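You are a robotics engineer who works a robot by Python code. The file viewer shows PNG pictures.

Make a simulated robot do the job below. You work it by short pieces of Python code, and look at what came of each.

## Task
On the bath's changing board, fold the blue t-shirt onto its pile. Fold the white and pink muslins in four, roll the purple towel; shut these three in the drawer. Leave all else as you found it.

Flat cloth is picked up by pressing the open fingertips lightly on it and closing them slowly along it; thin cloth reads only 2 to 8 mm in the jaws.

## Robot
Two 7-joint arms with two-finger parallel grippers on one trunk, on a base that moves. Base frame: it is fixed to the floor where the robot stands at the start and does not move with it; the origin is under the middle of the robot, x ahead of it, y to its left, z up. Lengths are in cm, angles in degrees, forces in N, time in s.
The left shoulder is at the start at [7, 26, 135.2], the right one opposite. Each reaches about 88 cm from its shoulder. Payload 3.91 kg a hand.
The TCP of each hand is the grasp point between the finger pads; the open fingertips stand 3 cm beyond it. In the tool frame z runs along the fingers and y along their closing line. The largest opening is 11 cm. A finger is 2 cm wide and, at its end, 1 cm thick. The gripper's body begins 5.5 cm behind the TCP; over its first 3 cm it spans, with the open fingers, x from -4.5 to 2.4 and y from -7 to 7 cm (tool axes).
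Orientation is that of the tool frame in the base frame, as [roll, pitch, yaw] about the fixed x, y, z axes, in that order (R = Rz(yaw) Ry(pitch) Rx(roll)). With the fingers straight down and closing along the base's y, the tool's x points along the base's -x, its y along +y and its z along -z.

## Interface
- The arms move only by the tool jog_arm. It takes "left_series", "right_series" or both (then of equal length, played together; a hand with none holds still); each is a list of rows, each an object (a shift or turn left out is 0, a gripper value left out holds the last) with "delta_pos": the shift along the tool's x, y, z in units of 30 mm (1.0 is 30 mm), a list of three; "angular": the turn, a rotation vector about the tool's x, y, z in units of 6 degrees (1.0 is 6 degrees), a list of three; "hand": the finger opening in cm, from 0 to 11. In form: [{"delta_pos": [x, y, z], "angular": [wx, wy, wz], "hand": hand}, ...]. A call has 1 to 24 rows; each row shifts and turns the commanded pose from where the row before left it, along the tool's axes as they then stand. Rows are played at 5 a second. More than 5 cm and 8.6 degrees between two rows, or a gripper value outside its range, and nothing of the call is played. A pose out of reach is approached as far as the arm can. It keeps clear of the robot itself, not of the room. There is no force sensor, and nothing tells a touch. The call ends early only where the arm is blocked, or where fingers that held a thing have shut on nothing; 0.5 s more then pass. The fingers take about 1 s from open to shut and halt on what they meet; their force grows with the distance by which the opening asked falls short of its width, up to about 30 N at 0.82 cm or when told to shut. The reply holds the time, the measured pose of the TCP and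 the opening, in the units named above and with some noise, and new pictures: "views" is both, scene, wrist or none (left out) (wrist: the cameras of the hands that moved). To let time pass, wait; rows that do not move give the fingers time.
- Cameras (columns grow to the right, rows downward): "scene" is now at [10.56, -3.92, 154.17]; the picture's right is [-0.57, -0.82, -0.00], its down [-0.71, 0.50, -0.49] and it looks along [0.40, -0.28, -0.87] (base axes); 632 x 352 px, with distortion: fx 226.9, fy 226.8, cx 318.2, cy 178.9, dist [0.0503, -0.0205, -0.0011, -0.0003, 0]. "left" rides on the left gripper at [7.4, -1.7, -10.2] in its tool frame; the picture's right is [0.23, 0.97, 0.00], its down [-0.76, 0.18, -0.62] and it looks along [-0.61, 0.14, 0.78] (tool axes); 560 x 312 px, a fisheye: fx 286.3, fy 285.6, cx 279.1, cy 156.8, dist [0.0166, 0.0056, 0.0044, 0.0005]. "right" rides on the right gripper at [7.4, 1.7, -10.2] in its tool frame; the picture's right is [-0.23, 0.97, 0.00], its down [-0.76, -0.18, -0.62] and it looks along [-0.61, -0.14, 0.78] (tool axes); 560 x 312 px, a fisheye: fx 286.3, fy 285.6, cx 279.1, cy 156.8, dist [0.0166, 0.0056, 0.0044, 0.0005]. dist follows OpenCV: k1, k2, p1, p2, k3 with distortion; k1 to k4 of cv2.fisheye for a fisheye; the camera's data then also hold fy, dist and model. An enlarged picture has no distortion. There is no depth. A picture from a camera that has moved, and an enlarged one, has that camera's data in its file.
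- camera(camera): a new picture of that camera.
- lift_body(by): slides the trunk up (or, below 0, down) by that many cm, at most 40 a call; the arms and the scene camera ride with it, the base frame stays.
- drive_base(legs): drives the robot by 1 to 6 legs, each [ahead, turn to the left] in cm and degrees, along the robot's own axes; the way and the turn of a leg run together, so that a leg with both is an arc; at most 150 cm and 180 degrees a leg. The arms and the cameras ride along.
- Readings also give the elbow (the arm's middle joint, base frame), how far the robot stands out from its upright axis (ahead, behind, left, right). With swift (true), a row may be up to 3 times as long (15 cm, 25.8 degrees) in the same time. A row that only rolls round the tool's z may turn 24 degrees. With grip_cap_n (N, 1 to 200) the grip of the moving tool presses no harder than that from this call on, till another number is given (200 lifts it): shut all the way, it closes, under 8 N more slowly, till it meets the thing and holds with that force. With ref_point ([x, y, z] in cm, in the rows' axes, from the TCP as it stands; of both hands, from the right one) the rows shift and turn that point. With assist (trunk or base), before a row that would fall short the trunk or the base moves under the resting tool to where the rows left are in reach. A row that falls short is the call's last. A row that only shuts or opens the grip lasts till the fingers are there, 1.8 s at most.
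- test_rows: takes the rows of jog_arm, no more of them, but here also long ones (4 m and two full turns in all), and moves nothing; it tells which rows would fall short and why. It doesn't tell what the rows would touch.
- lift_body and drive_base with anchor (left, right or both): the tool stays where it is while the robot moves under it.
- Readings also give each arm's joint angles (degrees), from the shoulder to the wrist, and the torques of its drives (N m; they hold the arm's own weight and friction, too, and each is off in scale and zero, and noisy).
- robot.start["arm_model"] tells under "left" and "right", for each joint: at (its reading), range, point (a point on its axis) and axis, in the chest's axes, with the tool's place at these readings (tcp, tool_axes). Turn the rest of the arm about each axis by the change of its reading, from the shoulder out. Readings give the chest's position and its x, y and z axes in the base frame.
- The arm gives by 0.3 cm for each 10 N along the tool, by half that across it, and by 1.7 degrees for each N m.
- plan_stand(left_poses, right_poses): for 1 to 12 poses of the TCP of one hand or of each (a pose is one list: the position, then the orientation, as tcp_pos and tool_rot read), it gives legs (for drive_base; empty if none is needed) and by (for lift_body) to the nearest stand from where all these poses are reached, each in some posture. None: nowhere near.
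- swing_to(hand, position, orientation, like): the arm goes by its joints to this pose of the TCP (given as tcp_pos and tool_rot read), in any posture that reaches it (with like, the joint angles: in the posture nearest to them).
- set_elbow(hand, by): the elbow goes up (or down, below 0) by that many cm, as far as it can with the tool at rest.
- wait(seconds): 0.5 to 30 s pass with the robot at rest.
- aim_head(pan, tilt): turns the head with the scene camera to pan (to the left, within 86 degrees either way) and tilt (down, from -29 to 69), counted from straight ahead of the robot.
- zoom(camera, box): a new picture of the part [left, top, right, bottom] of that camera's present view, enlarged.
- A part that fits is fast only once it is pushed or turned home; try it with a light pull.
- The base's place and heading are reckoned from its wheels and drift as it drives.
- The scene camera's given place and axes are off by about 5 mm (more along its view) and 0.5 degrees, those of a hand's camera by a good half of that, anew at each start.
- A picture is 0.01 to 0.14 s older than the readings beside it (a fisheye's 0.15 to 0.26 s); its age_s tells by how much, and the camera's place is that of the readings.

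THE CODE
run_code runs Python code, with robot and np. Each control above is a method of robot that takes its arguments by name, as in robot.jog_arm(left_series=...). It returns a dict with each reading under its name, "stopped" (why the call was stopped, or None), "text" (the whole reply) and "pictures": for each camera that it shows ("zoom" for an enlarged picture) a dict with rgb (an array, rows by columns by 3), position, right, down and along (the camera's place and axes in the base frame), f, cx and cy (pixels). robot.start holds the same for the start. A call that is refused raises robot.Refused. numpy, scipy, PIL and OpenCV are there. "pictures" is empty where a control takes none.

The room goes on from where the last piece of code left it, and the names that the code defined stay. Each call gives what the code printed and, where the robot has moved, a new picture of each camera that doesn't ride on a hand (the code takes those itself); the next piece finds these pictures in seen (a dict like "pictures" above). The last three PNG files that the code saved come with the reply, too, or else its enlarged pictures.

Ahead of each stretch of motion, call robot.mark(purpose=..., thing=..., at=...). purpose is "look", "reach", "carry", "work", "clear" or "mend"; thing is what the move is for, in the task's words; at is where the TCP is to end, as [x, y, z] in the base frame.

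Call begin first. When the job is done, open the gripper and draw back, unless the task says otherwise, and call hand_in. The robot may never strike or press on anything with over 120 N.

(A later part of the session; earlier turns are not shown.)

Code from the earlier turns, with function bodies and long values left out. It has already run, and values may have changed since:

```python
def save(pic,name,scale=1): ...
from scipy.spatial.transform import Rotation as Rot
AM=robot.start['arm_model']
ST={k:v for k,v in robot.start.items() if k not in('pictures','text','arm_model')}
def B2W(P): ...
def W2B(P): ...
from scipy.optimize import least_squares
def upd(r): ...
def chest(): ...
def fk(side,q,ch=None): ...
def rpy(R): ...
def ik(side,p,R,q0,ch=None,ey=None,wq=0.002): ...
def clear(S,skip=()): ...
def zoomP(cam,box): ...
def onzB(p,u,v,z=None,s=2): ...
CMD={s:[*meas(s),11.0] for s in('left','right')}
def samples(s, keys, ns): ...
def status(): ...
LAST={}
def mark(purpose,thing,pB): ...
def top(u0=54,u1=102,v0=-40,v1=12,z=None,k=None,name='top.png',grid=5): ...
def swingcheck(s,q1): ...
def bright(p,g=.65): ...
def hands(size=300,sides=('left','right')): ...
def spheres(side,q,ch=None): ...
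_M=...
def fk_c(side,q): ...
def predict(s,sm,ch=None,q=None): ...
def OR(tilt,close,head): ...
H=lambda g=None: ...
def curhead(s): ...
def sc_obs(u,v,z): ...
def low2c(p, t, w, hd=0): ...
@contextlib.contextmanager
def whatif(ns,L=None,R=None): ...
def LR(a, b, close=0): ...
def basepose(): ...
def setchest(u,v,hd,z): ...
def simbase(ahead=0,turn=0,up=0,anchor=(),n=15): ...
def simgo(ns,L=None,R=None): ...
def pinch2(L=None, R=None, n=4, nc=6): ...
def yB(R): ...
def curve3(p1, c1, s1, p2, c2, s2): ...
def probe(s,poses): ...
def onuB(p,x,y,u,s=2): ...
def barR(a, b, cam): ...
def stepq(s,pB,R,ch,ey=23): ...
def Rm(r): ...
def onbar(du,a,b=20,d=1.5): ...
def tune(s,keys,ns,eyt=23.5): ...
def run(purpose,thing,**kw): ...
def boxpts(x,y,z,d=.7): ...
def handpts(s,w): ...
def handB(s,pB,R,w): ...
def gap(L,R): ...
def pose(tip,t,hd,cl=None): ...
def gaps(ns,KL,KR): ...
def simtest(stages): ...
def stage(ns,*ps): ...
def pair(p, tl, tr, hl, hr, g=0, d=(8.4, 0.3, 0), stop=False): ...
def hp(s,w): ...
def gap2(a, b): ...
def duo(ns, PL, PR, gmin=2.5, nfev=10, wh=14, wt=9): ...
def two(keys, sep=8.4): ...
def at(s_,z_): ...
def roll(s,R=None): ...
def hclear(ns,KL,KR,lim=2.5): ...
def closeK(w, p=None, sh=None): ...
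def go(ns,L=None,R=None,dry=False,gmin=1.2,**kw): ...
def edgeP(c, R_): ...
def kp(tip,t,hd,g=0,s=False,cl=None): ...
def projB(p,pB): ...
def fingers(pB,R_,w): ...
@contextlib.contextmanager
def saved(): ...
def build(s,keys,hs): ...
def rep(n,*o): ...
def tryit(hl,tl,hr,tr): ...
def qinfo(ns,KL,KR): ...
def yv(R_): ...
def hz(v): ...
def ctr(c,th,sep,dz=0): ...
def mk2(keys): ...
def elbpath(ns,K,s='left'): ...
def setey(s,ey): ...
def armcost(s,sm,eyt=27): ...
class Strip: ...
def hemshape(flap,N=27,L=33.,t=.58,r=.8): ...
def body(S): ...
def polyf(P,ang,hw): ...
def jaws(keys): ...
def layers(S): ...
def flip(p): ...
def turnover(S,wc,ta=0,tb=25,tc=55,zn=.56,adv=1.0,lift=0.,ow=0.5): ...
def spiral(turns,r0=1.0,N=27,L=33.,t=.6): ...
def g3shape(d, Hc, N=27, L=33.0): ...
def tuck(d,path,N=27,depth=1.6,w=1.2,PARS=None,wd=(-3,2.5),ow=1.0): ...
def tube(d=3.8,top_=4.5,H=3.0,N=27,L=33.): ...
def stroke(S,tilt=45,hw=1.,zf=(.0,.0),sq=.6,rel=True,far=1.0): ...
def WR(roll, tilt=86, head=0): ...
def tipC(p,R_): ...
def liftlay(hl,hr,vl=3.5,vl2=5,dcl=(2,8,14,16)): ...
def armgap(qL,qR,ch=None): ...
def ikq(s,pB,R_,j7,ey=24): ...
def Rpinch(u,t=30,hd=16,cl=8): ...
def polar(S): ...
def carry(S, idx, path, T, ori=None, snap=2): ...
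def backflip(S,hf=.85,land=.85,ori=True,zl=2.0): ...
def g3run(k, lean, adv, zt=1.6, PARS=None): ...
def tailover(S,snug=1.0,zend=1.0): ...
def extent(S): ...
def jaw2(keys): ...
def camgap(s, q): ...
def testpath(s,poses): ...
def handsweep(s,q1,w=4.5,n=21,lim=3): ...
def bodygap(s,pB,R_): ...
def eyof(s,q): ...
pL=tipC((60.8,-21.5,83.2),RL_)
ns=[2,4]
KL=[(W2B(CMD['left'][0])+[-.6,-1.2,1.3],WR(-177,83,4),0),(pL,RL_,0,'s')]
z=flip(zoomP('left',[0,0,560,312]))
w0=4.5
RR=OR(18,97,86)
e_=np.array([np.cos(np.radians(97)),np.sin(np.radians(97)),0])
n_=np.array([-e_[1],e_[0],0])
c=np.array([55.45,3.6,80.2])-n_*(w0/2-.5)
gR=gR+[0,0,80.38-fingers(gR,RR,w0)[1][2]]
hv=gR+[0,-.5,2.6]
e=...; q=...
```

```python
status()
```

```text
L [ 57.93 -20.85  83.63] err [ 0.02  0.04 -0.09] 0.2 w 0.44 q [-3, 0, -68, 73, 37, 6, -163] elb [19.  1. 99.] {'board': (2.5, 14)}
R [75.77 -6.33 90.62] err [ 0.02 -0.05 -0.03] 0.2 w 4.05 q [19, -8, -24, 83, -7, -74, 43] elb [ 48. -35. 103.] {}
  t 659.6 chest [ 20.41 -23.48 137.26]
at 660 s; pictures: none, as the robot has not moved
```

```python
top(48,96,-36,14)
hands(300)
p=robot.camera(camera='scene')['pictures']['scene']
save(p['rgb'],'scene.png',2)
```

```text
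at 660 s; pictures: top.png, hands.png, scene.png
```

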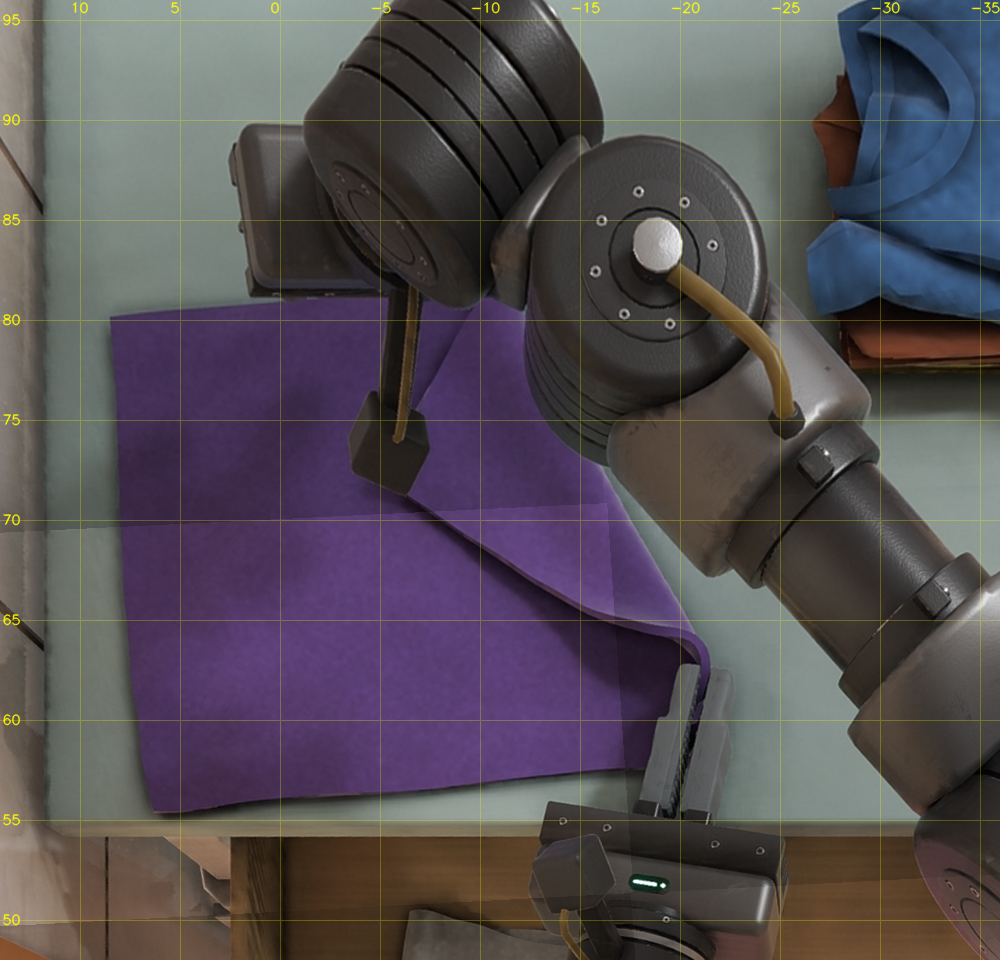

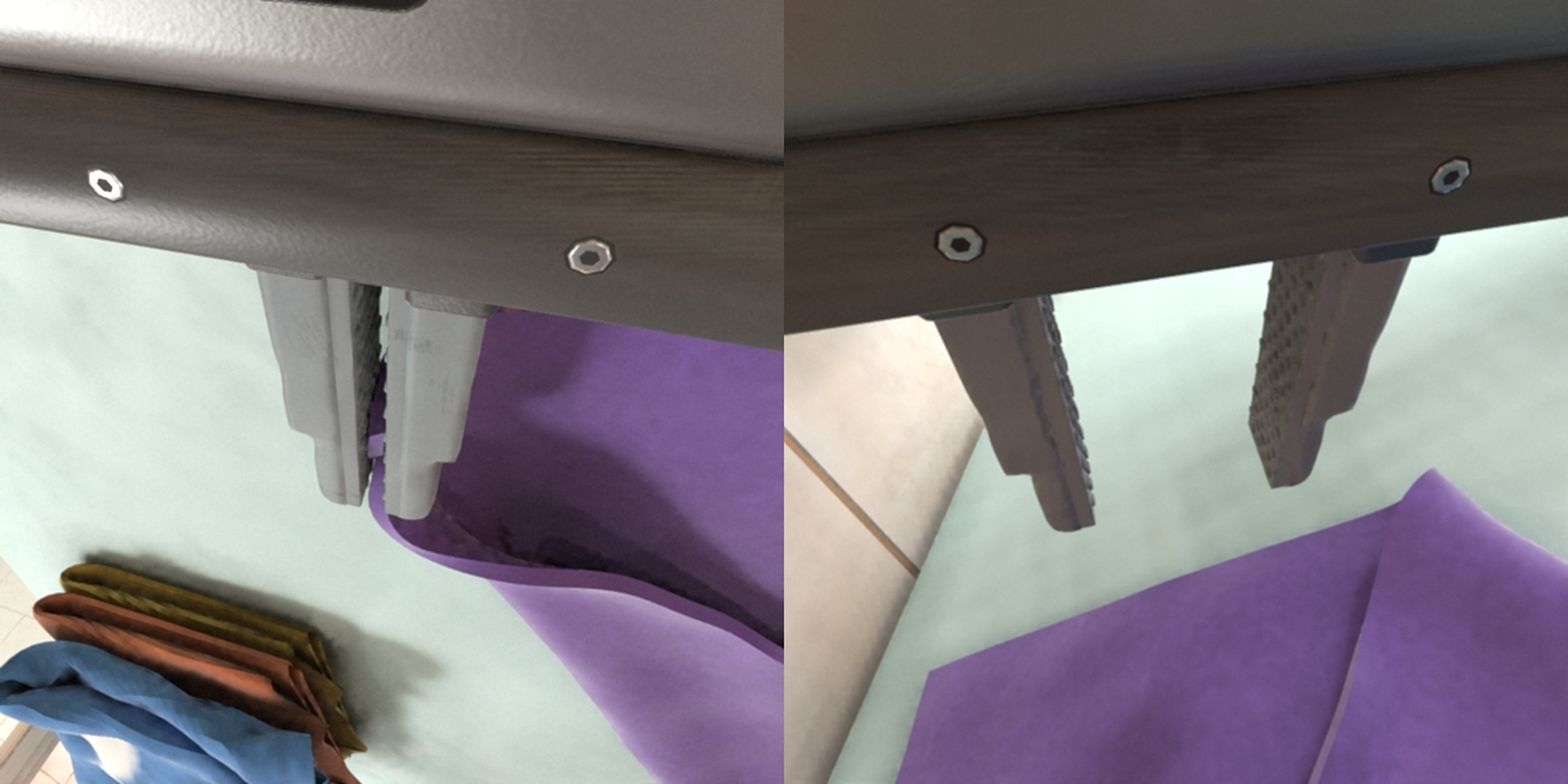

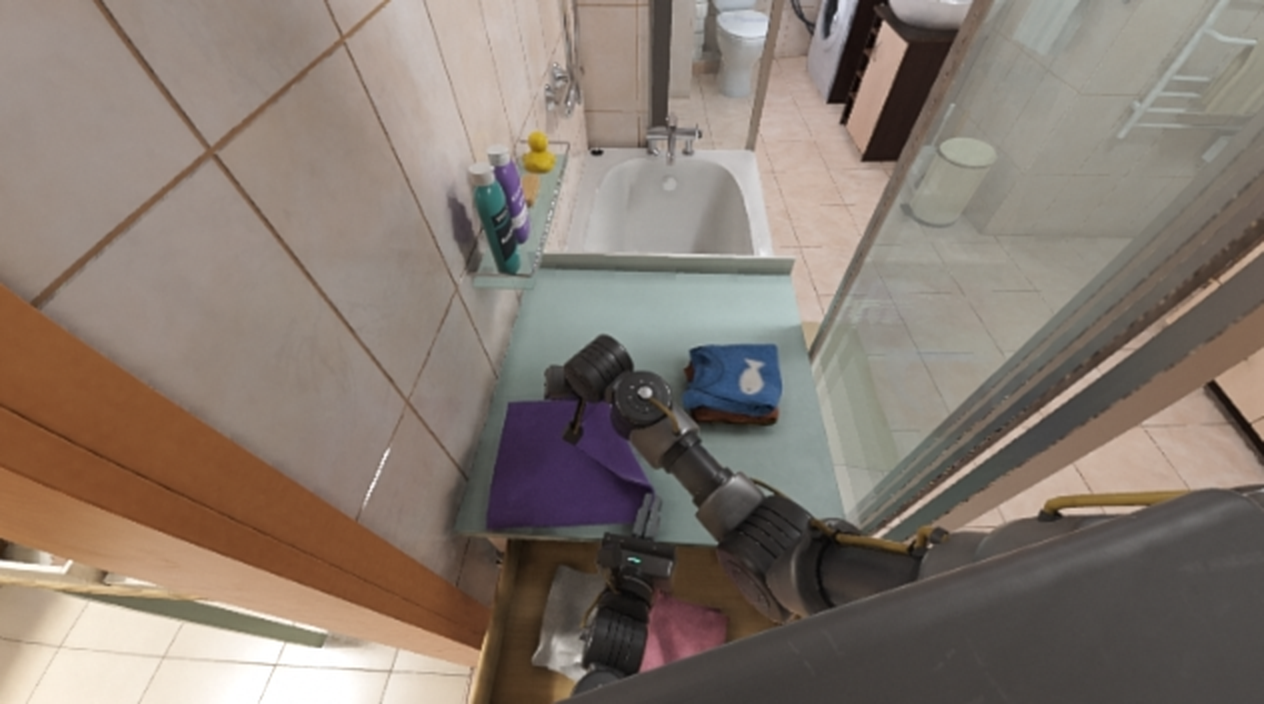

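```python
print(AM['right']['range'],AM['left']['range'])
print(w0,gR,e_,n_,rpy(RR))
```

```text
[[-66.0, 170.0], [-23.0, 147.0], [-147.0, 147.0], [2.0, 144.0], [-84.0, 84.0], [-115.0, 115.0], [-172.0, 172.0]] [[-66.0, 170.0], [-23.0, 147.0], [-147.0, 147.0], [2.0, 144.0], [-84.0, 84.0], [-115.0, 115.0], [-172.0, 172.0]]
4.5 [57.01  3.74 83.38] [-0.12  0.99  0.  ] [-0.99 -0.12  0.  ] [-176.45   17.66  -98.65]
at 660 s; pictures: none, as the robot has not moved
```

```python
gR=np.array(gR,float)
qg,e=ik('right',B2W(gR),RR,np.array([49,-9,-86,61,-54,-36,61.]),None,ey=None)
print('goal',qg.round(0),e,eyof('right',qg),W2B(fk('right',qg)[2][3]).round(1),armgap(ST['left_joint angles'],qg))
print('now ey',eyof('right',np.array(ST['right_joint angles'])),'L',eyof('left',np.array(ST['left_joint angles'])))
for d in ([6,-8,5],[5,-9,5],[4,-10,5],[6,-10,6],[3,-8,5],[2,-10,5],[2,-12,6]):
    for ey in (26,28):
        pm=gR+np.array(d,float)
        q,e=ik('right',B2W(pm),RR,np.array([50,0,-78,70,-70,-44,68.]),None,ey=ey,wq=0.003)
        print(d,ey,round(e,2),'margin',eyof('right',q))
        swingcheck('right',q);handsweep('right',q)
```

```text
goal [ 49.  -9. -86.  61. -54. -36.  61.] 1.0187883612630248e-05 2.3 [ 58.8 -28.2 113.2] (6.5, 15, 15)
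now ey 0.9 L 3.6
[6, -8, 5] 26 0.0 margin 12.1
right q [ 49.   5. -74.  78. -68. -40.  65.] elb [ 63. -36. 113.] {'wall': (1.8, 16, np.float64(0.5))} path [[76.0, -6.0, 91.0], [74.0, -0.0, 94.0], [71.0, 4.0, 96.0], [67.0, 5.0, 95.0], [64.0, 2.0, 92.0], [63.0, -4.0, 88.0]]
 sweep {} other arm 6.7
[6, -8, 5] 28 0.0 margin 12.7
right q [ 53.   5. -80.  79. -66. -36.  68.] elb [ 64. -36. 115.] {'wall': (0.8, 16, np.float64(0.5))} path [[76.0, -6.0, 91.0], [74.0, 0.0, 95.0], [71.0, 5.0, 97.0], [67.0, 6.0, 95.0], [64.0, 3.0, 92.0], [63.0, -4.0, 88.0]]
 sweep {'wall': (2.7, 0.5)} other arm 6.7
[5, -9, 5] 26 0.0 margin 12.1
right q [ 45.   5. -69.  81. -72. -44.  64.] elb [ 62. -37. 111.] {'wall': (3.2, 16, np.float64(0.4))} path [[76.0, -6.0, 91.0], [74.0, -1.0, 94.0], [71.0, 2.0, 95.0], [67.0, 3.0, 94.0], [64.0, 0.0, 91.0], [62.0, -5.0, 88.0]]
 sweep {} other arm 5.3
[5, -9, 5] 28 0.0 margin 13.3
right q [ 51.   6. -78.  82. -67. -39.  69.] elb [ 64. -37. 114.] {'wall': (1.5, 16, np.float64(0.5))} path [[76.0, -6.0, 91.0], [74.0, 0.0, 95.0], [71.0, 4.0, 97.0], [66.0, 5.0, 95.0], [63.0, 2.0, 92.0], [62.0, -5.0, 88.0]]
 sweep {} other arm 5.3
[4, -10, 5] 26 0.0 margin 11.7
right q [ 41.   5. -63.  84. -76. -49.  63.] elb [ 60. -38. 110.] {} path [[76.0, -6.0, 91.0], [74.0, -2.0, 93.0], [71.0, 1.0, 94.0], [67.0, 2.0, 93.0], [63.0, -1.0, 91.0], [61.0, -6.0, 88.0]]
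 sweep {} other arm 4.0
[4, -10, 5] 28 0.0 margin 13.7
right q [ 48.   7. -76.  85. -70. -41.  70.] elb [ 63. -38. 113.] {'wall': (2.4, 16, np.float64(0.4))} path [[76.0, -6.0, 91.0], [74.0, -0.0, 95.0], [71.0, 3.0, 96.0], [66.0, 4.0, 95.0], [63.0, 1.0, 92.0], [61.0, -6.0, 88.0]]
 sweep {} other arm 4.0
[6, -10, 6] 26 0.0 margin 12.0
right q [ 42.   5. -60.  82. -78. -48.  62.] elb [ 61. -38. 110.] {} path [[76.0, -6.0, 91.0], [74.0, -2.0, 93.0], [71.0, 1.0, 94.0], [68.0, 1.0, 94.0], [65.0, -1.0, 92.0], [63.0, -6.0, 89.0]]
 sweep {} other arm 5.9
[6, -10, 6] 28 0.0 margin 14.1
right q [ 49.   8. -73.  84. -71. -40.  68.] elb [ 64. -38. 113.] {'wall': (2.6, 16, np.float64(0.4))} path [[76.0, -6.0, 91.0], [75.0, -1.0, 95.0], [71.0, 3.0, 96.0], [67.0, 4.0, 95.0], [64.0, 0.0, 93.0], [63.0, -6.0, 89.0]]
 sweep {} other arm 5.9
[3, -8, 5] 26 0.0 margin 11.7
right q [ 49.   4. -76.  83. -69. -42.  70.] elb [ 63. -36. 113.] {'wall': (1.3, 16, np.float64(0.5))} path [[76.0, -6.0, 91.0], [74.0, 0.0, 95.0], [70.0, 4.0, 96.0], [65.0, 5.0, 95.0], [61.0, 2.0, 92.0], [60.0, -4.0, 88.0]]
 sweep {} other arm 4.7
[3, -8, 5] 28 0.01 margin 12.1
right q [ 51.   5. -81.  83. -67. -40.  73.] elb [ 64. -36. 114.] {'wall': (0.6, 16, np.float64(0.5))} path [[76.0, -6.0, 91.0], [74.0, 1.0, 95.0], [70.0, 5.0, 97.0], [65.0, 6.0, 96.0], [61.0, 3.0, 92.0], [60.0, -4.0, 88.0]]
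 sweep {'wall': (2.5, 0.5)} other arm 4.7
[2, -10, 5] 26 0.0 margin 11.6
right q [ 41.   5. -66.  87. -77. -49.  68.] elb [ 60. -38. 110.] {'wall': (3.8, 16, np.float64(0.4))} path [[76.0, -6.0, 91.0], [74.0, -1.0, 94.0], [70.0, 2.0, 95.0], [65.0, 2.0, 94.0], [61.0, -1.0, 91.0], [59.0, -6.0, 88.0]]
 sweep {} other arm 2.5
[2, -10, 5] 28 0.0 margin 13.4
right q [ 48.   7. -78.  88. -70. -43.  74.] elb [ 63. -38. 112.] {'wall': (2.0, 16, np.float64(0.4))} path [[76.0, -6.0, 91.0], [74.0, -0.0, 95.0], [70.0, 4.0, 97.0], [65.0, 4.0, 96.0], [61.0, 1.0, 92.0], [59.0, -6.0, 88.0]]
 sweep {} other arm 2.5
[2, -12, 6] 26 0.01 margin 12.5
right q [ 39.   7. -62.  91. -83. -51.  71.] elb [ 60. -40. 109.] {} path [[76.0, -6.0, 91.0], [74.0, -2.0, 94.0], [70.0, 1.0, 95.0], [65.0, 1.0, 94.0], [61.0, -2.0, 92.0], [59.0, -8.0, 89.0]]
 sweep {} other arm 1.5
[2, -12, 6] 28 0.0 margin 13.6
right q [ 42.   8. -67.  92. -80. -48.  73.] elb [ 61. -40. 110.] {} path [[76.0, -6.0, 91.0], [74.0, -1.0, 94.0], [70.0, 2.0, 96.0], [65.0, 2.0, 95.0], [61.0, -2.0, 92.0], [59.0, -8.0, 89.0]]
 sweep {} other arm 1.5
at 660 s; pictures: none, as the robot has not moved
```

```python
q0=np.array(ST['right_joint angles'],float);p0,R0c=CMD['right'][:2]
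def swivel(s,p,R_,q,zt):
    rg=np.array(AM[s]['range'],float)
    def f(x):
        pp,RR_,pts,_=fk(s,x);return [*(pp-p),*(Rot.from_matrix(RR_@R_.T).as_rotvec()*40),*(0.001*(x-q)),0.3*(pts[3][2]-zt)]
    r=least_squares(f,q,bounds=(rg[:,0]+1,rg[:,1]-1));return r.x,np.linalg.norm(r.fun[:6])
q=q0.copy();QS={}
for zt in (104,106,108,110,112,114):
    q,e=swivel('right',p0,R0c,q,zt);QS[zt]=q.copy()
    print(zt,q.round(0),round(e,2),W2B(fk('right',q)[2][3]).round(0),eyof('right',q),{k:v for k,v in clear(spheres('right',q)).items() if v[0]<8})
print(rpy(R0c), np.degrees(Rot.from_matrix(RR@R0c.T).magnitude()))
KR=[(gR+[3,-2,5],RR,w0),(gR,None,None,'s')]
for zt in QS:
    with saved():
        ST['right_joint angles']=QS[zt].tolist()
        sm=samples('right',KR,[6,3]);Q,e,w=predict('right',sm)
        print(zt,Q[-1].round(0),round(e,2),w,'ey',[eyof('right',x) for x in Q[::2]],'J5',Q[:,4].round(0),'gap',min(armgap(ST['left_joint angles'],x)[0] for x in Q))
```

```text
104 [ 25.  -1. -30.  81. -29. -71.  72.] 0.0 [ 52. -38. 104.] 6.1 {'board': (6.3, 17)}
106 [ 31.   4. -39.  80. -41. -66.  93.] 0.0 [ 56. -40. 106.] 10.2 {'post': (7.5, 3), 'board': (6.3, 17)}
108 [ 36.   7. -47.  79. -46. -61. 106.] 0.0 [ 59. -41. 108.] 12.8 {'post': (6.5, 3), 'glass': (6.8, 4), 'board': (6.3, 17)}
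110 [ 41.  10. -56.  78. -49. -57. 116.] 0.0 [ 61. -41. 110.] 14.7 {'post': (6.0, 3), 'glass': (6.3, 4), 'board': (6.3, 17)}
112 [ 46.  11. -64.  78. -49. -53. 124.] 0.0 [ 63. -41. 112.] 16.1 {'post': (5.8, 3), 'glass': (5.9, 3), 'board': (6.3, 17)}
114 [ 50.  12. -72.  78. -49. -49. 131.] 0.0 [ 65. -41. 114.] 17.1 {'post': (5.8, 3), 'glass': (5.7, 3), 'board': (6.3, 17)}
[160.43  23.2  167.74] 87.75417317841264
104 [ 33. -10. -57.  61. -52. -58.  32.] 0.01 {} ey [np.float64(5.7), np.float64(4.1), np.float64(1.6), np.float64(0.1), np.float64(0.1)] J5 [-36. -47. -58. -67. -70. -69. -62. -54. -52.] gap 6.5
106 [ 39.  -9. -68.  60. -55. -49.  44.] 0.01 {} ey [np.float64(10.2), np.float64(9.2), np.float64(5.6), np.float64(3.0), np.float64(1.4)] J5 [-47. -55. -62. -67. -70. -69. -64. -58. -55.] gap 6.5
108 [ 45.  -9. -78.  60. -55. -42.  54.] 0.0 {} ey [np.float64(12.9), np.float64(11.6), np.float64(7.3), np.float64(4.2), np.float64(2.1)] J5 [-50. -55. -61. -65. -67. -67. -63. -57. -55.] gap 6.5
110 [ 49.  -9. -86.  61. -54. -36.  61.] 0.0 {} ey [np.float64(14.7), np.float64(13.0), np.float64(8.2), np.float64(4.7), np.float64(2.3)] J5 [-51. -54. -58. -62. -64. -64. -60. -56. -54.] gap 6.5
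112 [ 53. -10. -94.  61. -52. -31.  68.] 0.0 {} ey [np.float64(16.0), np.float64(13.9), np.float64(8.6), np.float64(4.9), np.float64(2.4)] J5 [-50. -53. -56. -58. -60. -60. -58. -54. -52.] gap 6.5
114 [  56.  -11. -101.   62.  -50.  -27.   73.] 0.0 {} ey [np.float64(16.9), np.float64(14.4), np.float64(8.7), np.float64(4.9), np.float64(2.2)] J5 [-49. -51. -53. -55. -57. -57. -55. -51. -50.] gap 6.5
at 660 s; pictures: none, as the robot has not moved
```

```python
mark('reach','purple towel',gR)
r=upd(robot.set_elbow(hand='right',by=7.0));print(r['stopped']);status()
KR=[(gR+[2.5,-1.8,4.5],RR,w0),(gR+[0,0,1.5],None,None,'s')]
go([13,3],R=KR,dry=True);hclear([13,3],None,KR);qinfo([13,3],None,KR)
```

```text
None
L [ 57.94 -20.84  83.64] err [ 0.03  0.04 -0.08] 0.2 w 0.44 q [-3, 0, -68, 73, 37, 7, -163] elb [ 19.   1. 100.] {'board': (2.5, 14)}
R [75.73 -6.35 90.63] err [-0.03 -0.08 -0.02] 0.2 w 4.05 q [41, 10, -55, 78, -49, -57, 116] elb [ 61. -41. 110.] {}
  t 661.9 chest [ 20.42 -23.47 137.31]
rows 16 max step 1.8 cm 9.3 deg
  right q [50, -9, -85, 63, -57, -38, 63] ikerr 0.00 dq 5 maxJ5 63 elb [ 59. -28. 114.] {}
  test: every row is in reach
 hand clear {}
   right J6 [-56, -52, -48, -43, -40, -38, -38, -38] J4 [78, 79, 78, 77, 74, 71, 69, 65]
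at 662 s; pictures: scene
```

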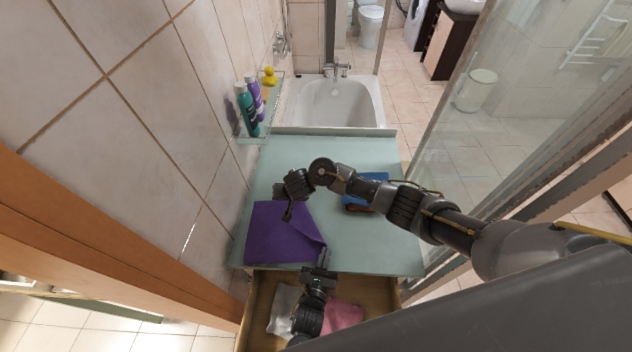

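```python
KR=[(gR+[2.5,-1.8,4.5],RR,w0),(gR+[0,0,1.5],None,None,'s')]
go([15,3],R=KR)
print(fingers(gR,RR,w0), eyof('right',np.array(ST['right_joint angles'])))
hands(300,('right',))
top(48,80,-26,14)
```

```text
rows 18 max step 1.8 cm 8.1 deg
  right q [50, -9, -85, 63, -57, -38, 63] ikerr 0.00 dq 5 maxJ5 63 elb [ 59. -28. 114.] {}
  test: every row is in reach
L [ 57.93 -20.82  83.64] err [ 0.02  0.06 -0.08] 0.2 w 0.44 q [-3, 0, -68, 72, 37, 7, -163] elb [ 19.   1. 100.] {'board': (2.4, 14)}
R [57.08  3.73 84.79] err [ 0.07 -0.01 -0.09] 0.2 w 4.35 q [49, -9, -84, 63, -56, -38, 63] elb [ 59. -28. 114.] {}
  t 665.8 chest [ 20.41 -23.44 137.31]
[[54.96, 3.56, 80.12], [59.42, 4.07, 80.38]] 2.7
at 666 s; pictures: scene, hands.png, top.png
```

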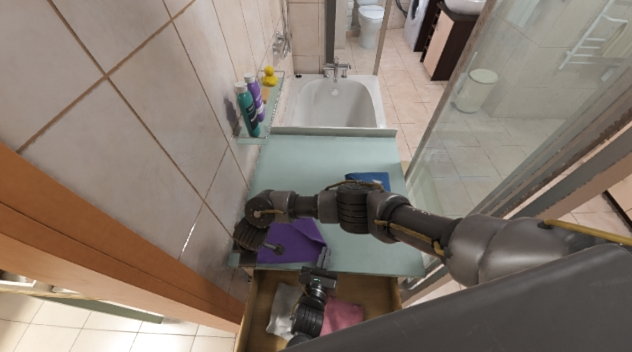

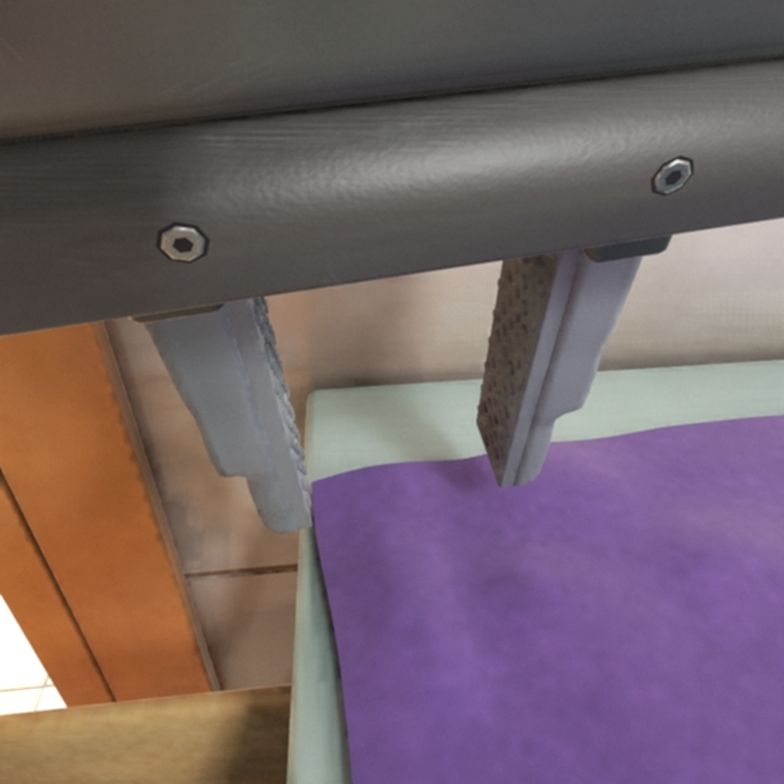

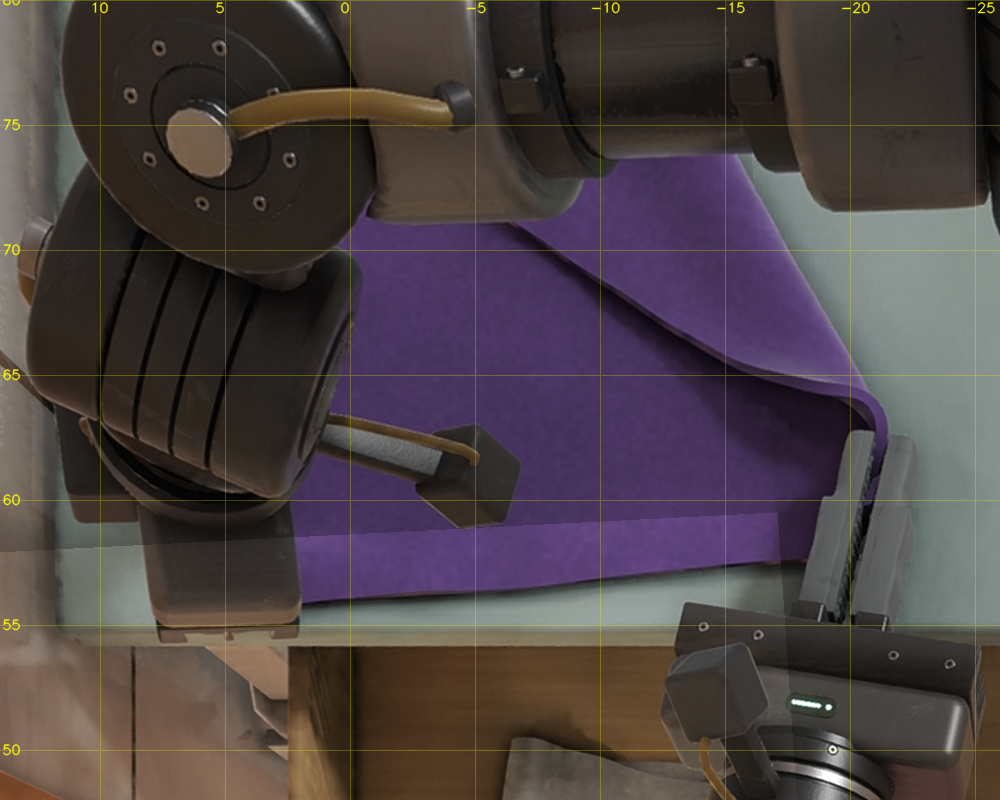

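```python
z=LAST['right']
for nm,(x,y),zz in(('corner',(313,481),80.3),('edge2',(350,780),80.3),('edge1',(330,620),80.3),('short',(470,459),80.3),('short2',(780,416),80.3),('board',(305,400),79.7),('board2',(290,760),79.7)):
    print(nm,onzB(z,x,y,zz,1.4).round(2))
print(fingers(gR,RR,w0))
```

```text
corner [54.93  6.31 80.3 ]
edge2 [55.76 -1.3  80.3 ]
edge1 [55.41  1.91 80.3 ]
short [59.44  6.72 80.3 ]
short2 [69.55  7.63 80.3 ]
board [54.48 11.   79.7 ]
board2 [54.61 -0.58 79.7 ]
[[54.96, 3.56, 80.12], [59.42, 4.07, 80.38]]
at 666 s; pictures: none, as the robot has not moved
```

```python
gR2=gR+[-0.3,0.2,-0.04]
mark('reach','purple towel',gR2)
go([3],R=[(gR2,None,None,'s')],quiet=True)
ns,K=closeK(4.4,gR2,-n_*2.05)
print(ns,[(None if k[0] is None else np.round(k[0],2),k[2]) for k in K])
go(ns,R=K,quiet=True)
hands(220,('right',))
```

```text
L [ 57.91 -20.84  83.64] err [ 0.    0.05 -0.08] 0.2 w 0.44 q [-3, 0, -68, 72, 37, 7, -163] elb [ 19.   1. 100.] {'board': (2.5, 14)}
R [56.75  3.93 83.38] err [ 0.04 -0.01  0.04] 0.2 w 4.35 q [48, -10, -86, 60, -54, -37, 60] elb [ 59. -28. 113.] {}
  t 666.8 chest [ 20.4  -23.46 137.31]
[4, 1, 2] [(array([58.05,  4.1 , 83.34]), 1.5), (array([58.74,  4.19, 83.34]), 0), (None, 0)]
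L [ 57.88 -20.85  83.65] err [-0.03  0.04 -0.07] 0.2 w 0.44 q [-3, 0, -68, 72, 37, 7, -163] elb [ 19.   1. 100.] {'board': (2.5, 14)}
R [58.62  4.22 83.47] err [-0.12  0.03  0.13] 0.3 w 0.69 q [50, -10, -85, 57, -53, -35, 58] elb [ 59. -28. 114.] {}
  t 668.2 chest [ 20.34 -23.48 137.31]
at 668 s; pictures: scene, hands.png
```

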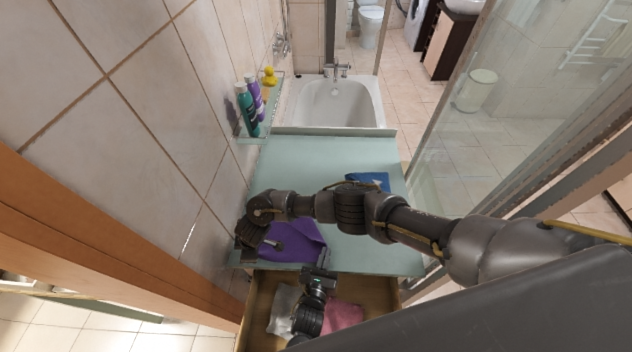

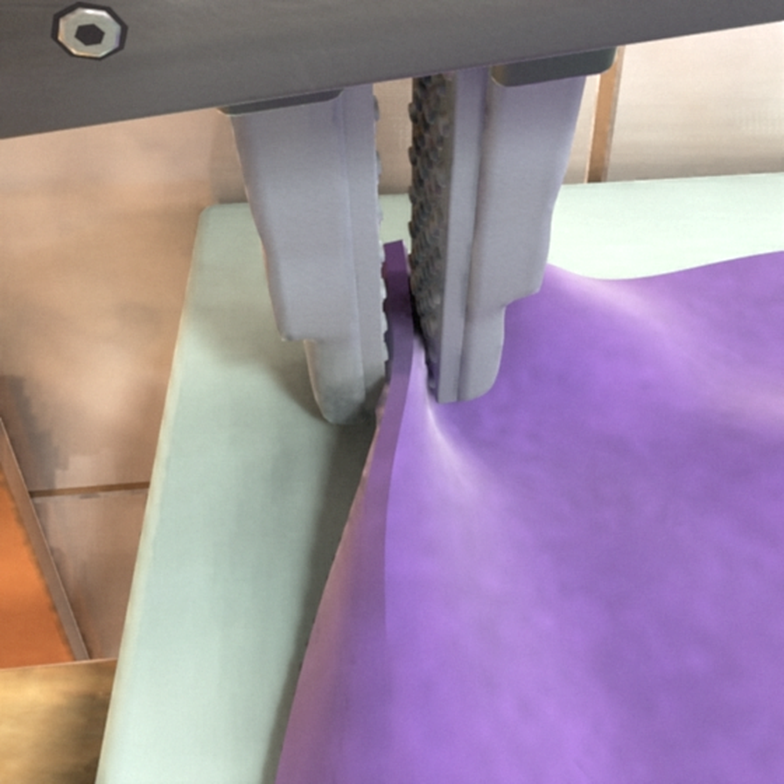

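```python
def tipof(s): 
    p,R_,w=CMD[s];return W2B(p+3*R_[:,2])
print(tipof('left').round(1),tipof('right').round(1),CMD['left'][2],CMD['right'][2])
def axisB(tilt,head): 
    t,hh=np.radians([tilt,head]);return np.array([np.sin(t)*np.cos(hh),np.sin(t)*np.sin(hh),-np.cos(t)])
def rightB(head): 
    hh=np.radians(head);return np.array([np.sin(hh),-np.cos(hh),0])
def ikm(s,pB,R_,seeds,ey=None):
    o=[]
    for q0 in seeds:
        q,e=ik(s,B2W(pB),R_,np.array(q0,float),None,ey=ey,wq=0.003);o.append((e*20+abs(q[4])/60+max(0,3-eyof(s,q)),q,e))
    o.sort(key=lambda x:x[0]);return o[0][1],o[0][2]
pL=np.array([66,-10,102.]);tl,hl=34,-17
for hd in (18.7,10):
  with saved():
    setchest(20.4,-23.5,hd,142.8)
    RL=WR(-172,tl,hl);qL,e=ikm('left',tipC(pL,RL),RL,[[0,0,-50,100,30,-60,-150],[0,2,-10,110,0,-70,-170]],ey=23)
    print('hd',hd,'L',qL.round(0),round(e,2),eyof('left',qL),W2B(fk('left',qL)[2][3]).round(0),{k:v for k,v in clear(spheres('left',qL)).items() if v[0]<5})
    wp=pL-4*axisB(tl,hl)
    for tr,cl,hr in((30,90,86),(45,90,86),(30,0,70),(45,0,80),(45,-30,70),(45,-60,70),(45,-90,75),(55,-100,70),(45,-110,60)):
        out=[]
        for ell in (20,6):
            RR_=OR(tr,cl,hr);tp=wp+ell*rightB(hl)+[1.5,0,0.5];pR=tipC(tp,RR_)
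            q,e=ikm('right',pR,RR_,[[30,5,-40,100,-40,-50,60],[30,5,-40,100,-40,-50,150],[50,5,-80,90,-40,-30,100],[0,10,-10,110,-40,-70,0]],ey=27)
            g=min(gap2((B2W(tipC(pL,WR(r_,tl,hl))),WR(r_,tl,hl),0.5),(B2W(pR),RR_,0.7)) for r_ in range(0,181,20))
            out.append('%s e%.1f m%.0f gap%.1f %s'%(q.round(0).astype(int).tolist(),e,eyof('right',q),g,{k:v[0] for k,v in clear(spheres('right',q)).items() if v[0]<4}))
        print('  ',(tr,cl,hr),' | '.join(out))
```

```text
[ 60.8 -21.5  83.2] [58.8  5.1 80.5] 0.0 0.0
hd 18.7 L [   6.   -7.  -30.  114.   -7.  -89. -171.] 0.02 -0.1 [ 27.  -0. 106.] {}
   (30, 90, 86) [100, 41, -146, 140, -13, -33, 83] e0.1 m36 gap8.0 {'post': -4.7, 'glass': -6.0} | [105, 14, -146, 124, -8, -25, 105] e0.0 m22 gap0.2 {}
   (45, 90, 86) [6, 40, -9, 138, -83, -21, 63] e0.1 m30 gap8.0 {'post': -3.9, 'glass': -4.5} | [26, 25, -29, 123, -83, -34, 68] e0.0 m23 gap0.6 {'post': -4.7, 'glass': -5.6}
   (30, 0, 70) [97, 39, -146, 143, -11, -47, 171] e0.6 m35 gap8.0 {'post': -3.8, 'glass': -6.0} | [12, 2, -37, 127, 46, -111, 17] e0.0 m6 gap0.1 {}
   (45, 0, 80) [4, 38, -7, 141, -83, -26, 152] e0.1 m29 gap8.0 {'post': -4.5, 'glass': -3.7} | [25, 24, -29, 126, -83, -40, 157] e0.0 m22 gap0.2 {'post': -4.8, 'glass': -5.3}
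   (45, -30, 70) [20, 60, -53, 143, -37, -42, 171] e0.2 m38 gap8.0 {'post': -4.5, 'glass': -4.4} | [8, -1, -35, 129, 83, -104, 8] e0.0 m4 gap0.2 {}
   (45, -60, 70) [-6, 7, -20, 143, 83, -114, 28] e1.3 m10 gap8.0 {} | [8, -1, -35, 129, 83, -104, 38] e0.0 m4 gap0.9 {}
   (45, -90, 75) [-5, 9, -24, 143, 83, -114, 63] e2.5 m11 gap8.0 {} | [9, -1, -33, 128, 83, -109, 68] e0.0 m4 gap1.0 {}
   (55, -100, 70) [-12, 21, 14, 141, -83, -26, -133] e0.1 m21 gap8.0 {'post': -2.9, 'glass': -2.2} | [5, 8, -4, 128, -83, -47, -134] e0.0 m11 gap0.9 {}
   (45, -110, 60) [36, 61, -85, 143, -6, -53, -128] e1.2 m38 gap8.0 {'post': -4.5, 'glass': -4.0} | [8, 3, -45, 132, 83, -93, 94] e0.0 m6 gap0.2 {}
hd 10 L [   3.   -2.  -27.  121.   -1.  -90. -171.] 0.0 3.8 [ 28.   2. 105.] {}
   (30, 90, 86) [103, 28, -146, 133, -10, -26, 86] e0.1 m30 gap8.0 {'post': -5.2, 'glass': -6.0} | [104, 6, -141, 116, -11, -17, 104] e0.0 m17 gap0.2 {'post': 3.5, 'glass': 3.2}
   (45, 90, 86) [19, 35, -23, 131, -83, -21, 62] e0.0 m28 gap8.0 {'post': -4.0, 'glass': -4.5} | [32, 17, -36, 114, -83, -33, 62] e0.0 m19 gap0.6 {'post': -4.6, 'glass': -4.3}
   (30, 0, 70) [22, 25, -65, 140, 83, -114, 7] e0.7 m21 gap8.0 {'post': -2.0, 'glass': 1.6} | [21, 1, -52, 118, 64, -112, 7] e0.0 m6 gap0.1 {}
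   (45, 0, 80) [17, 34, -22, 134, -83, -26, 151] e0.1 m27 gap8.0 {'post': -4.5, 'glass': -3.6} | [30, 16, -35, 117, -83, -39, 151] e0.0 m18 gap0.2 {'post': -4.2, 'glass': -3.3}
   (45, -30, 70) [88, 41, -146, 138, 15, -40, 170] e0.1 m36 gap8.0 {'post': -5.3, 'glass': -4.5} | [10, -9, -37, 121, 83, -105, 1] e0.0 m-1 gap0.2 {}
   (45, -60, 70) [1, 8, -32, 140, 83, -114, 32] e0.9 m10 gap8.0 {} | [10, -9, -37, 121, 83, -105, 31] e0.0 m-1 gap0.9 {}
   (45, -90, 75) [2, 9, -35, 140, 83, -114, 66] e2.8 m10 gap8.0 {} | [12, -8, -35, 119, 83, -110, 61] e0.0 m-1 gap1.0 {}
   (55, -100, 70) [-5, -6, -19, 140, 83, -114, 55] e3.6 m2 gap8.0 {} | [4, -22, -18, 122, 83, -107, 47] e0.9 m-9 gap0.9 {}
   (45, -110, 60) [-4, 3, -28, 142, 75, -106, 80] e0.0 m7 gap8.0 {} | [28, 14, -40, 124, -83, -59, -98] e0.0 m16 gap0.2 {'post': -2.7, 'glass': -1.2}
at 668 s; pictures: none, as the robot has not moved
```

```python
import itertools,time
def solve(s,pB,R_,q0,ey):
    c,C=chest();sg=1 if s=='left' else -1;p=C.T@(B2W(pB)-c);Rc=C.T@R_;m=_M[s];q=np.array(q0,float)
    for k in range(25):
        pp,RR_,pts,axs=fk_c(s,q);w=Rot.from_matrix(Rc@RR_.T).as_rotvec()
        e=np.concatenate([p-pp,40*w]);J=np.vstack([np.cross(axs,pp-pts).T,40*axs.T])
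        Je=np.zeros(7);Je[:3]=sg*np.cross(axs[:3],pts[3]-pts[:3])[:,1];ee=np.append(e,.3*(ey-sg*pts[3][1]));J=np.vstack([J,.3*Je])
        if np.linalg.norm(ee)<.02: break
        dq=np.degrees(J.T@np.linalg.solve(J@J.T+.3*np.eye(7),ee));q=q+dq*min(1,25/max(np.abs(dq).max(),1e-9))
    return q,np.linalg.norm(e)
def over(s,q):
    return max(0,abs(q[4])-65)+max(0,abs(q[5])-95)+max(0,q[3]-137)+max(0,abs(q[6])-165)+max(0,-20-q[1])+max(0,abs(q[2])-135)
t0=time.time();res=[]
for hd in (18.7,10):
  for pL in ([70,-8,102.],[75,-7,102.]):
    pL=np.array(pL)
    with saved():
        setchest(20.4,-23.5,hd,142.8)
        for tl,hl in ((30,-15),(36,-15),(36,-5)):
            RL=WR(-172,tl,hl);qL,e=solve('left',tipC(pL,RL),RL,[0,0,-30,105,0,-80,-165],22.5)
            print(hd,pL,tl,hl,'L',qL.round(0),round(e,2),eyof('left',qL),W2B(fk('left',qL)[2][3]).round(0),{k:v for k,v in clear(spheres('left',qL)).items() if v[0]<6})
        tl,hl=34,-15;wp=pL-4*axisB(tl,hl);rr=[]
        for tr,hr in itertools.product((25,35,45,55,65),(15,30,45,60)):
            o=[]
            for ell in (19,6):
                RR_=OR(tr,hr,hr);pR=tipC(wp+ell*rightB(hl)+[1.5,0,0.5],RR_);best=None
                for ey in (23,26,29,32):
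                    q,e=solve('right',pR,RR_,[15,0,-25,110,-20,-70,30],ey);cl=min(v[0] for v in clear(spheres('right',q)).values())
                    sc=over('right',q)+e*20+max(0,3.5-cl)*5
                    if best is None or sc<best[0]: best=(sc,q,ey,cl)
                o.append(best)
            rr.append((round(o[0][0]+o[1][0],1),tr,hr,o[0][1].round(0).astype(int).tolist(),o[1][1].round(0).astype(int).tolist(),round(np.degrees(np.arccos(axisB(tr,hr)@axisB(tl,hl))))))
        rr.sort(key=lambda x:(x[0],-x[-1]))
        for x in rr[:6]: print('    ',x)
print(time.time()-t0)
```

```text
18.7 [ 70.  -8. 102.] 30 -15 L [  42.   -1.  -77.   91.  118. -112. -240.] 0.0 7.4 [ 44.   8. 115.] {'wall': (-2.5, 5)}
18.7 [ 70.  -8. 102.] 36 -15 L [ 24.  -4. -23. 102. -85. -78. -93.] 0.02 4.8 [ 37.   6. 110.] {'wall': (1.3, 5)}
18.7 [ 70.  -8. 102.] 36 -5 L [  20.   -2.  -53.  105.   52.  -86. -193.] 0.0 3.7 [ 34.   5. 108.] {'wall': (4.2, 5)}
     (np.float64(0.0), 65, 45, [-24, 9, 1, 136, -34, -41, 22], [-4, 12, -37, 124, 11, -50, 3], 53)
     (np.float64(0.1), 65, 30, [-26, 6, -22, 137, 16, -43, -11], [-7, -1, -44, 122, 46, -44, -27], 45)
     (np.float64(3.8), 55, 45, [-13, 9, 6, 141, -63, -56, 49], [-6, -3, -22, 126, -3, -67, -4], 45)
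     (np.float64(5.4), 45, 45, [-9, -3, -21, 142, 57, -90, -66], [3, 2, -32, 126, 12, -82, -5], 38)
     (np.float64(11.0), 35, 45, [-7, -3, -13, 141, 19, -101, -33], [7, -2, -28, 124, 2, -96, 0], 33)
     (np.float64(12.8), 35, 30, [-8, -4, -9, 141, -17, -99, 12], [17, 8, -42, 123, -8, -100, 41], 25)
18.7 [ 75.  -7. 102.] 30 -15 L [ 37.  -3. -28.  85. -84. -73. -88.] 0.0 7.0 [ 43.   8. 114.] {'wall': (-2.2, 5)}
18.7 [ 75.  -7. 102.] 36 -15 L [  26.   -3.  -24.   94.  -61.  -76. -116.] 0.0 5.2 [ 38.   6. 110.] {'wall': (0.3, 5)}
18.7 [ 75.  -7. 102.] 36 -5 L [  22.   -3.  -33.   98.  -22.  -82. -138.] 0.0 4.3 [ 36.   5. 109.] {'wall': (2.3, 5)}
     (np.float64(0.0), 65, 45, [-13, -1, 14, 131, -54, -43, 26], [0, 7, -25, 118, -5, -50, 9], 53)
     (np.float64(0.0), 65, 30, [-16, 11, -24, 132, 18, -48, -4], [8, 8, -54, 116, 52, -50, -12], 45)
     (np.float64(0.2), 55, 30, [-15, -4, -10, 135, 4, -65, -10], [8, -1, -46, 117, 60, -62, -32], 37)
     (np.float64(3.5), 55, 45, [-5, 9, 6, 134, -68, -56, 52], [5, 6, -24, 119, -16, -65, 20], 45)
     (np.float64(4.5), 35, 30, [-1, -4, -8, 134, -10, -98, 5], [18, 3, -32, 115, -12, -96, 34], 25)
     (np.float64(17.2), 35, 15, [2, -4, -7, 132, -42, -104, 48], [36, 13, -66, 112, 25, -103, 45], 17)
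10 [ 70.  -8. 102.] 30 -15 L [  11.   -3.  -26.  113.   11.  -94. -181.] 0.0 2.8 [ 33.   2. 106.] {}
10 [ 70.  -8. 102.] 36 -15 L [   7.   -3.  -27.  115.   18.  -87. -188.] 0.01 2.8 [ 31.   1. 106.] {}
10 [ 70.  -8. 102.] 36 -5 L [  27.   -2.  -56.  105.  125.  -85. -254.] 1.81 4.6 [ 42.   3. 110.] {'wall': (3.1, 5)}
     (np.float64(0.0), 65, 45, [-15, 10, -8, 132, -36, -43, 23], [-6, -2, -27, 119, -9, -50, -1], 53)
     (np.float64(0.1), 55, 45, [-5, 10, -6, 135, -62, -58, 49], [0, -2, -30, 120, -7, -66, 2], 45)
     (np.float64(0.1), 65, 30, [-19, 7, -29, 133, 14, -47, -10], [7, 4, -62, 116, 54, -48, -17], 45)
     (np.float64(5.7), 35, 30, [-2, -3, -19, 135, -16, -99, 13], [23, 4, -53, 116, 5, -97, 31], 25)
     (np.float64(7.4), 55, 30, [-17, -2, -26, 135, 21, -64, -24], [13, 0, -65, 116, 72, -62, -32], 37)
     (np.float64(22.5), 45, 30, [-7, -4, -9, 136, -45, -84, 34], [52, 9, -107, 115, 81, -92, 12], 30)
10 [ 75.  -7. 102.] 30 -15 L [  32.   -2.  -48.   93.  101. -100. -247.] 0.0 5.9 [ 45.   4. 112.] {'wall': (2.2, 5)}
10 [ 75.  -7. 102.] 36 -15 L [  21.   -5.   -7.  101.  -75.  -82. -113.] 0.0 4.2 [ 39.   3. 109.] {'wall': (3.1, 9)}
10 [ 75.  -7. 102.] 36 -5 L [  19.   -2.  -40.  103.   59.  -84. -205.] 0.0 3.7 [ 38.   2. 108.] {'wall': (3.8, 5)}
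     (np.float64(0.0), 65, 45, [-7, 10, -8, 125, -39, -44, 26], [5, 2, -31, 111, -9, -49, 9], 53)
     (np.float64(0.0), 65, 30, [-13, 2, -20, 127, 2, -49, -4], [6, -1, -48, 110, 36, -48, -12], 45)
     (np.float64(0.0), 55, 30, [-7, 2, -25, 129, 12, -66, -9], [14, -1, -54, 110, 49, -64, -17], 37)
     (np.float64(0.1), 45, 30, [5, 12, -34, 129, 8, -83, 11], [27, 4, -65, 108, 52, -82, -4], 30)
     (np.float64(2.3), 35, 30, [7, 2, -26, 127, 4, -97, 4], [23, -1, -44, 107, 4, -93, 23], 25)
     (np.float64(2.5), 55, 45, [2, 10, -7, 127, -62, -57, 49], [8, -2, -26, 112, -19, -64, 13], 45)
1.5737080574035645
at 668 s; pictures: none, as the robot has not moved
```

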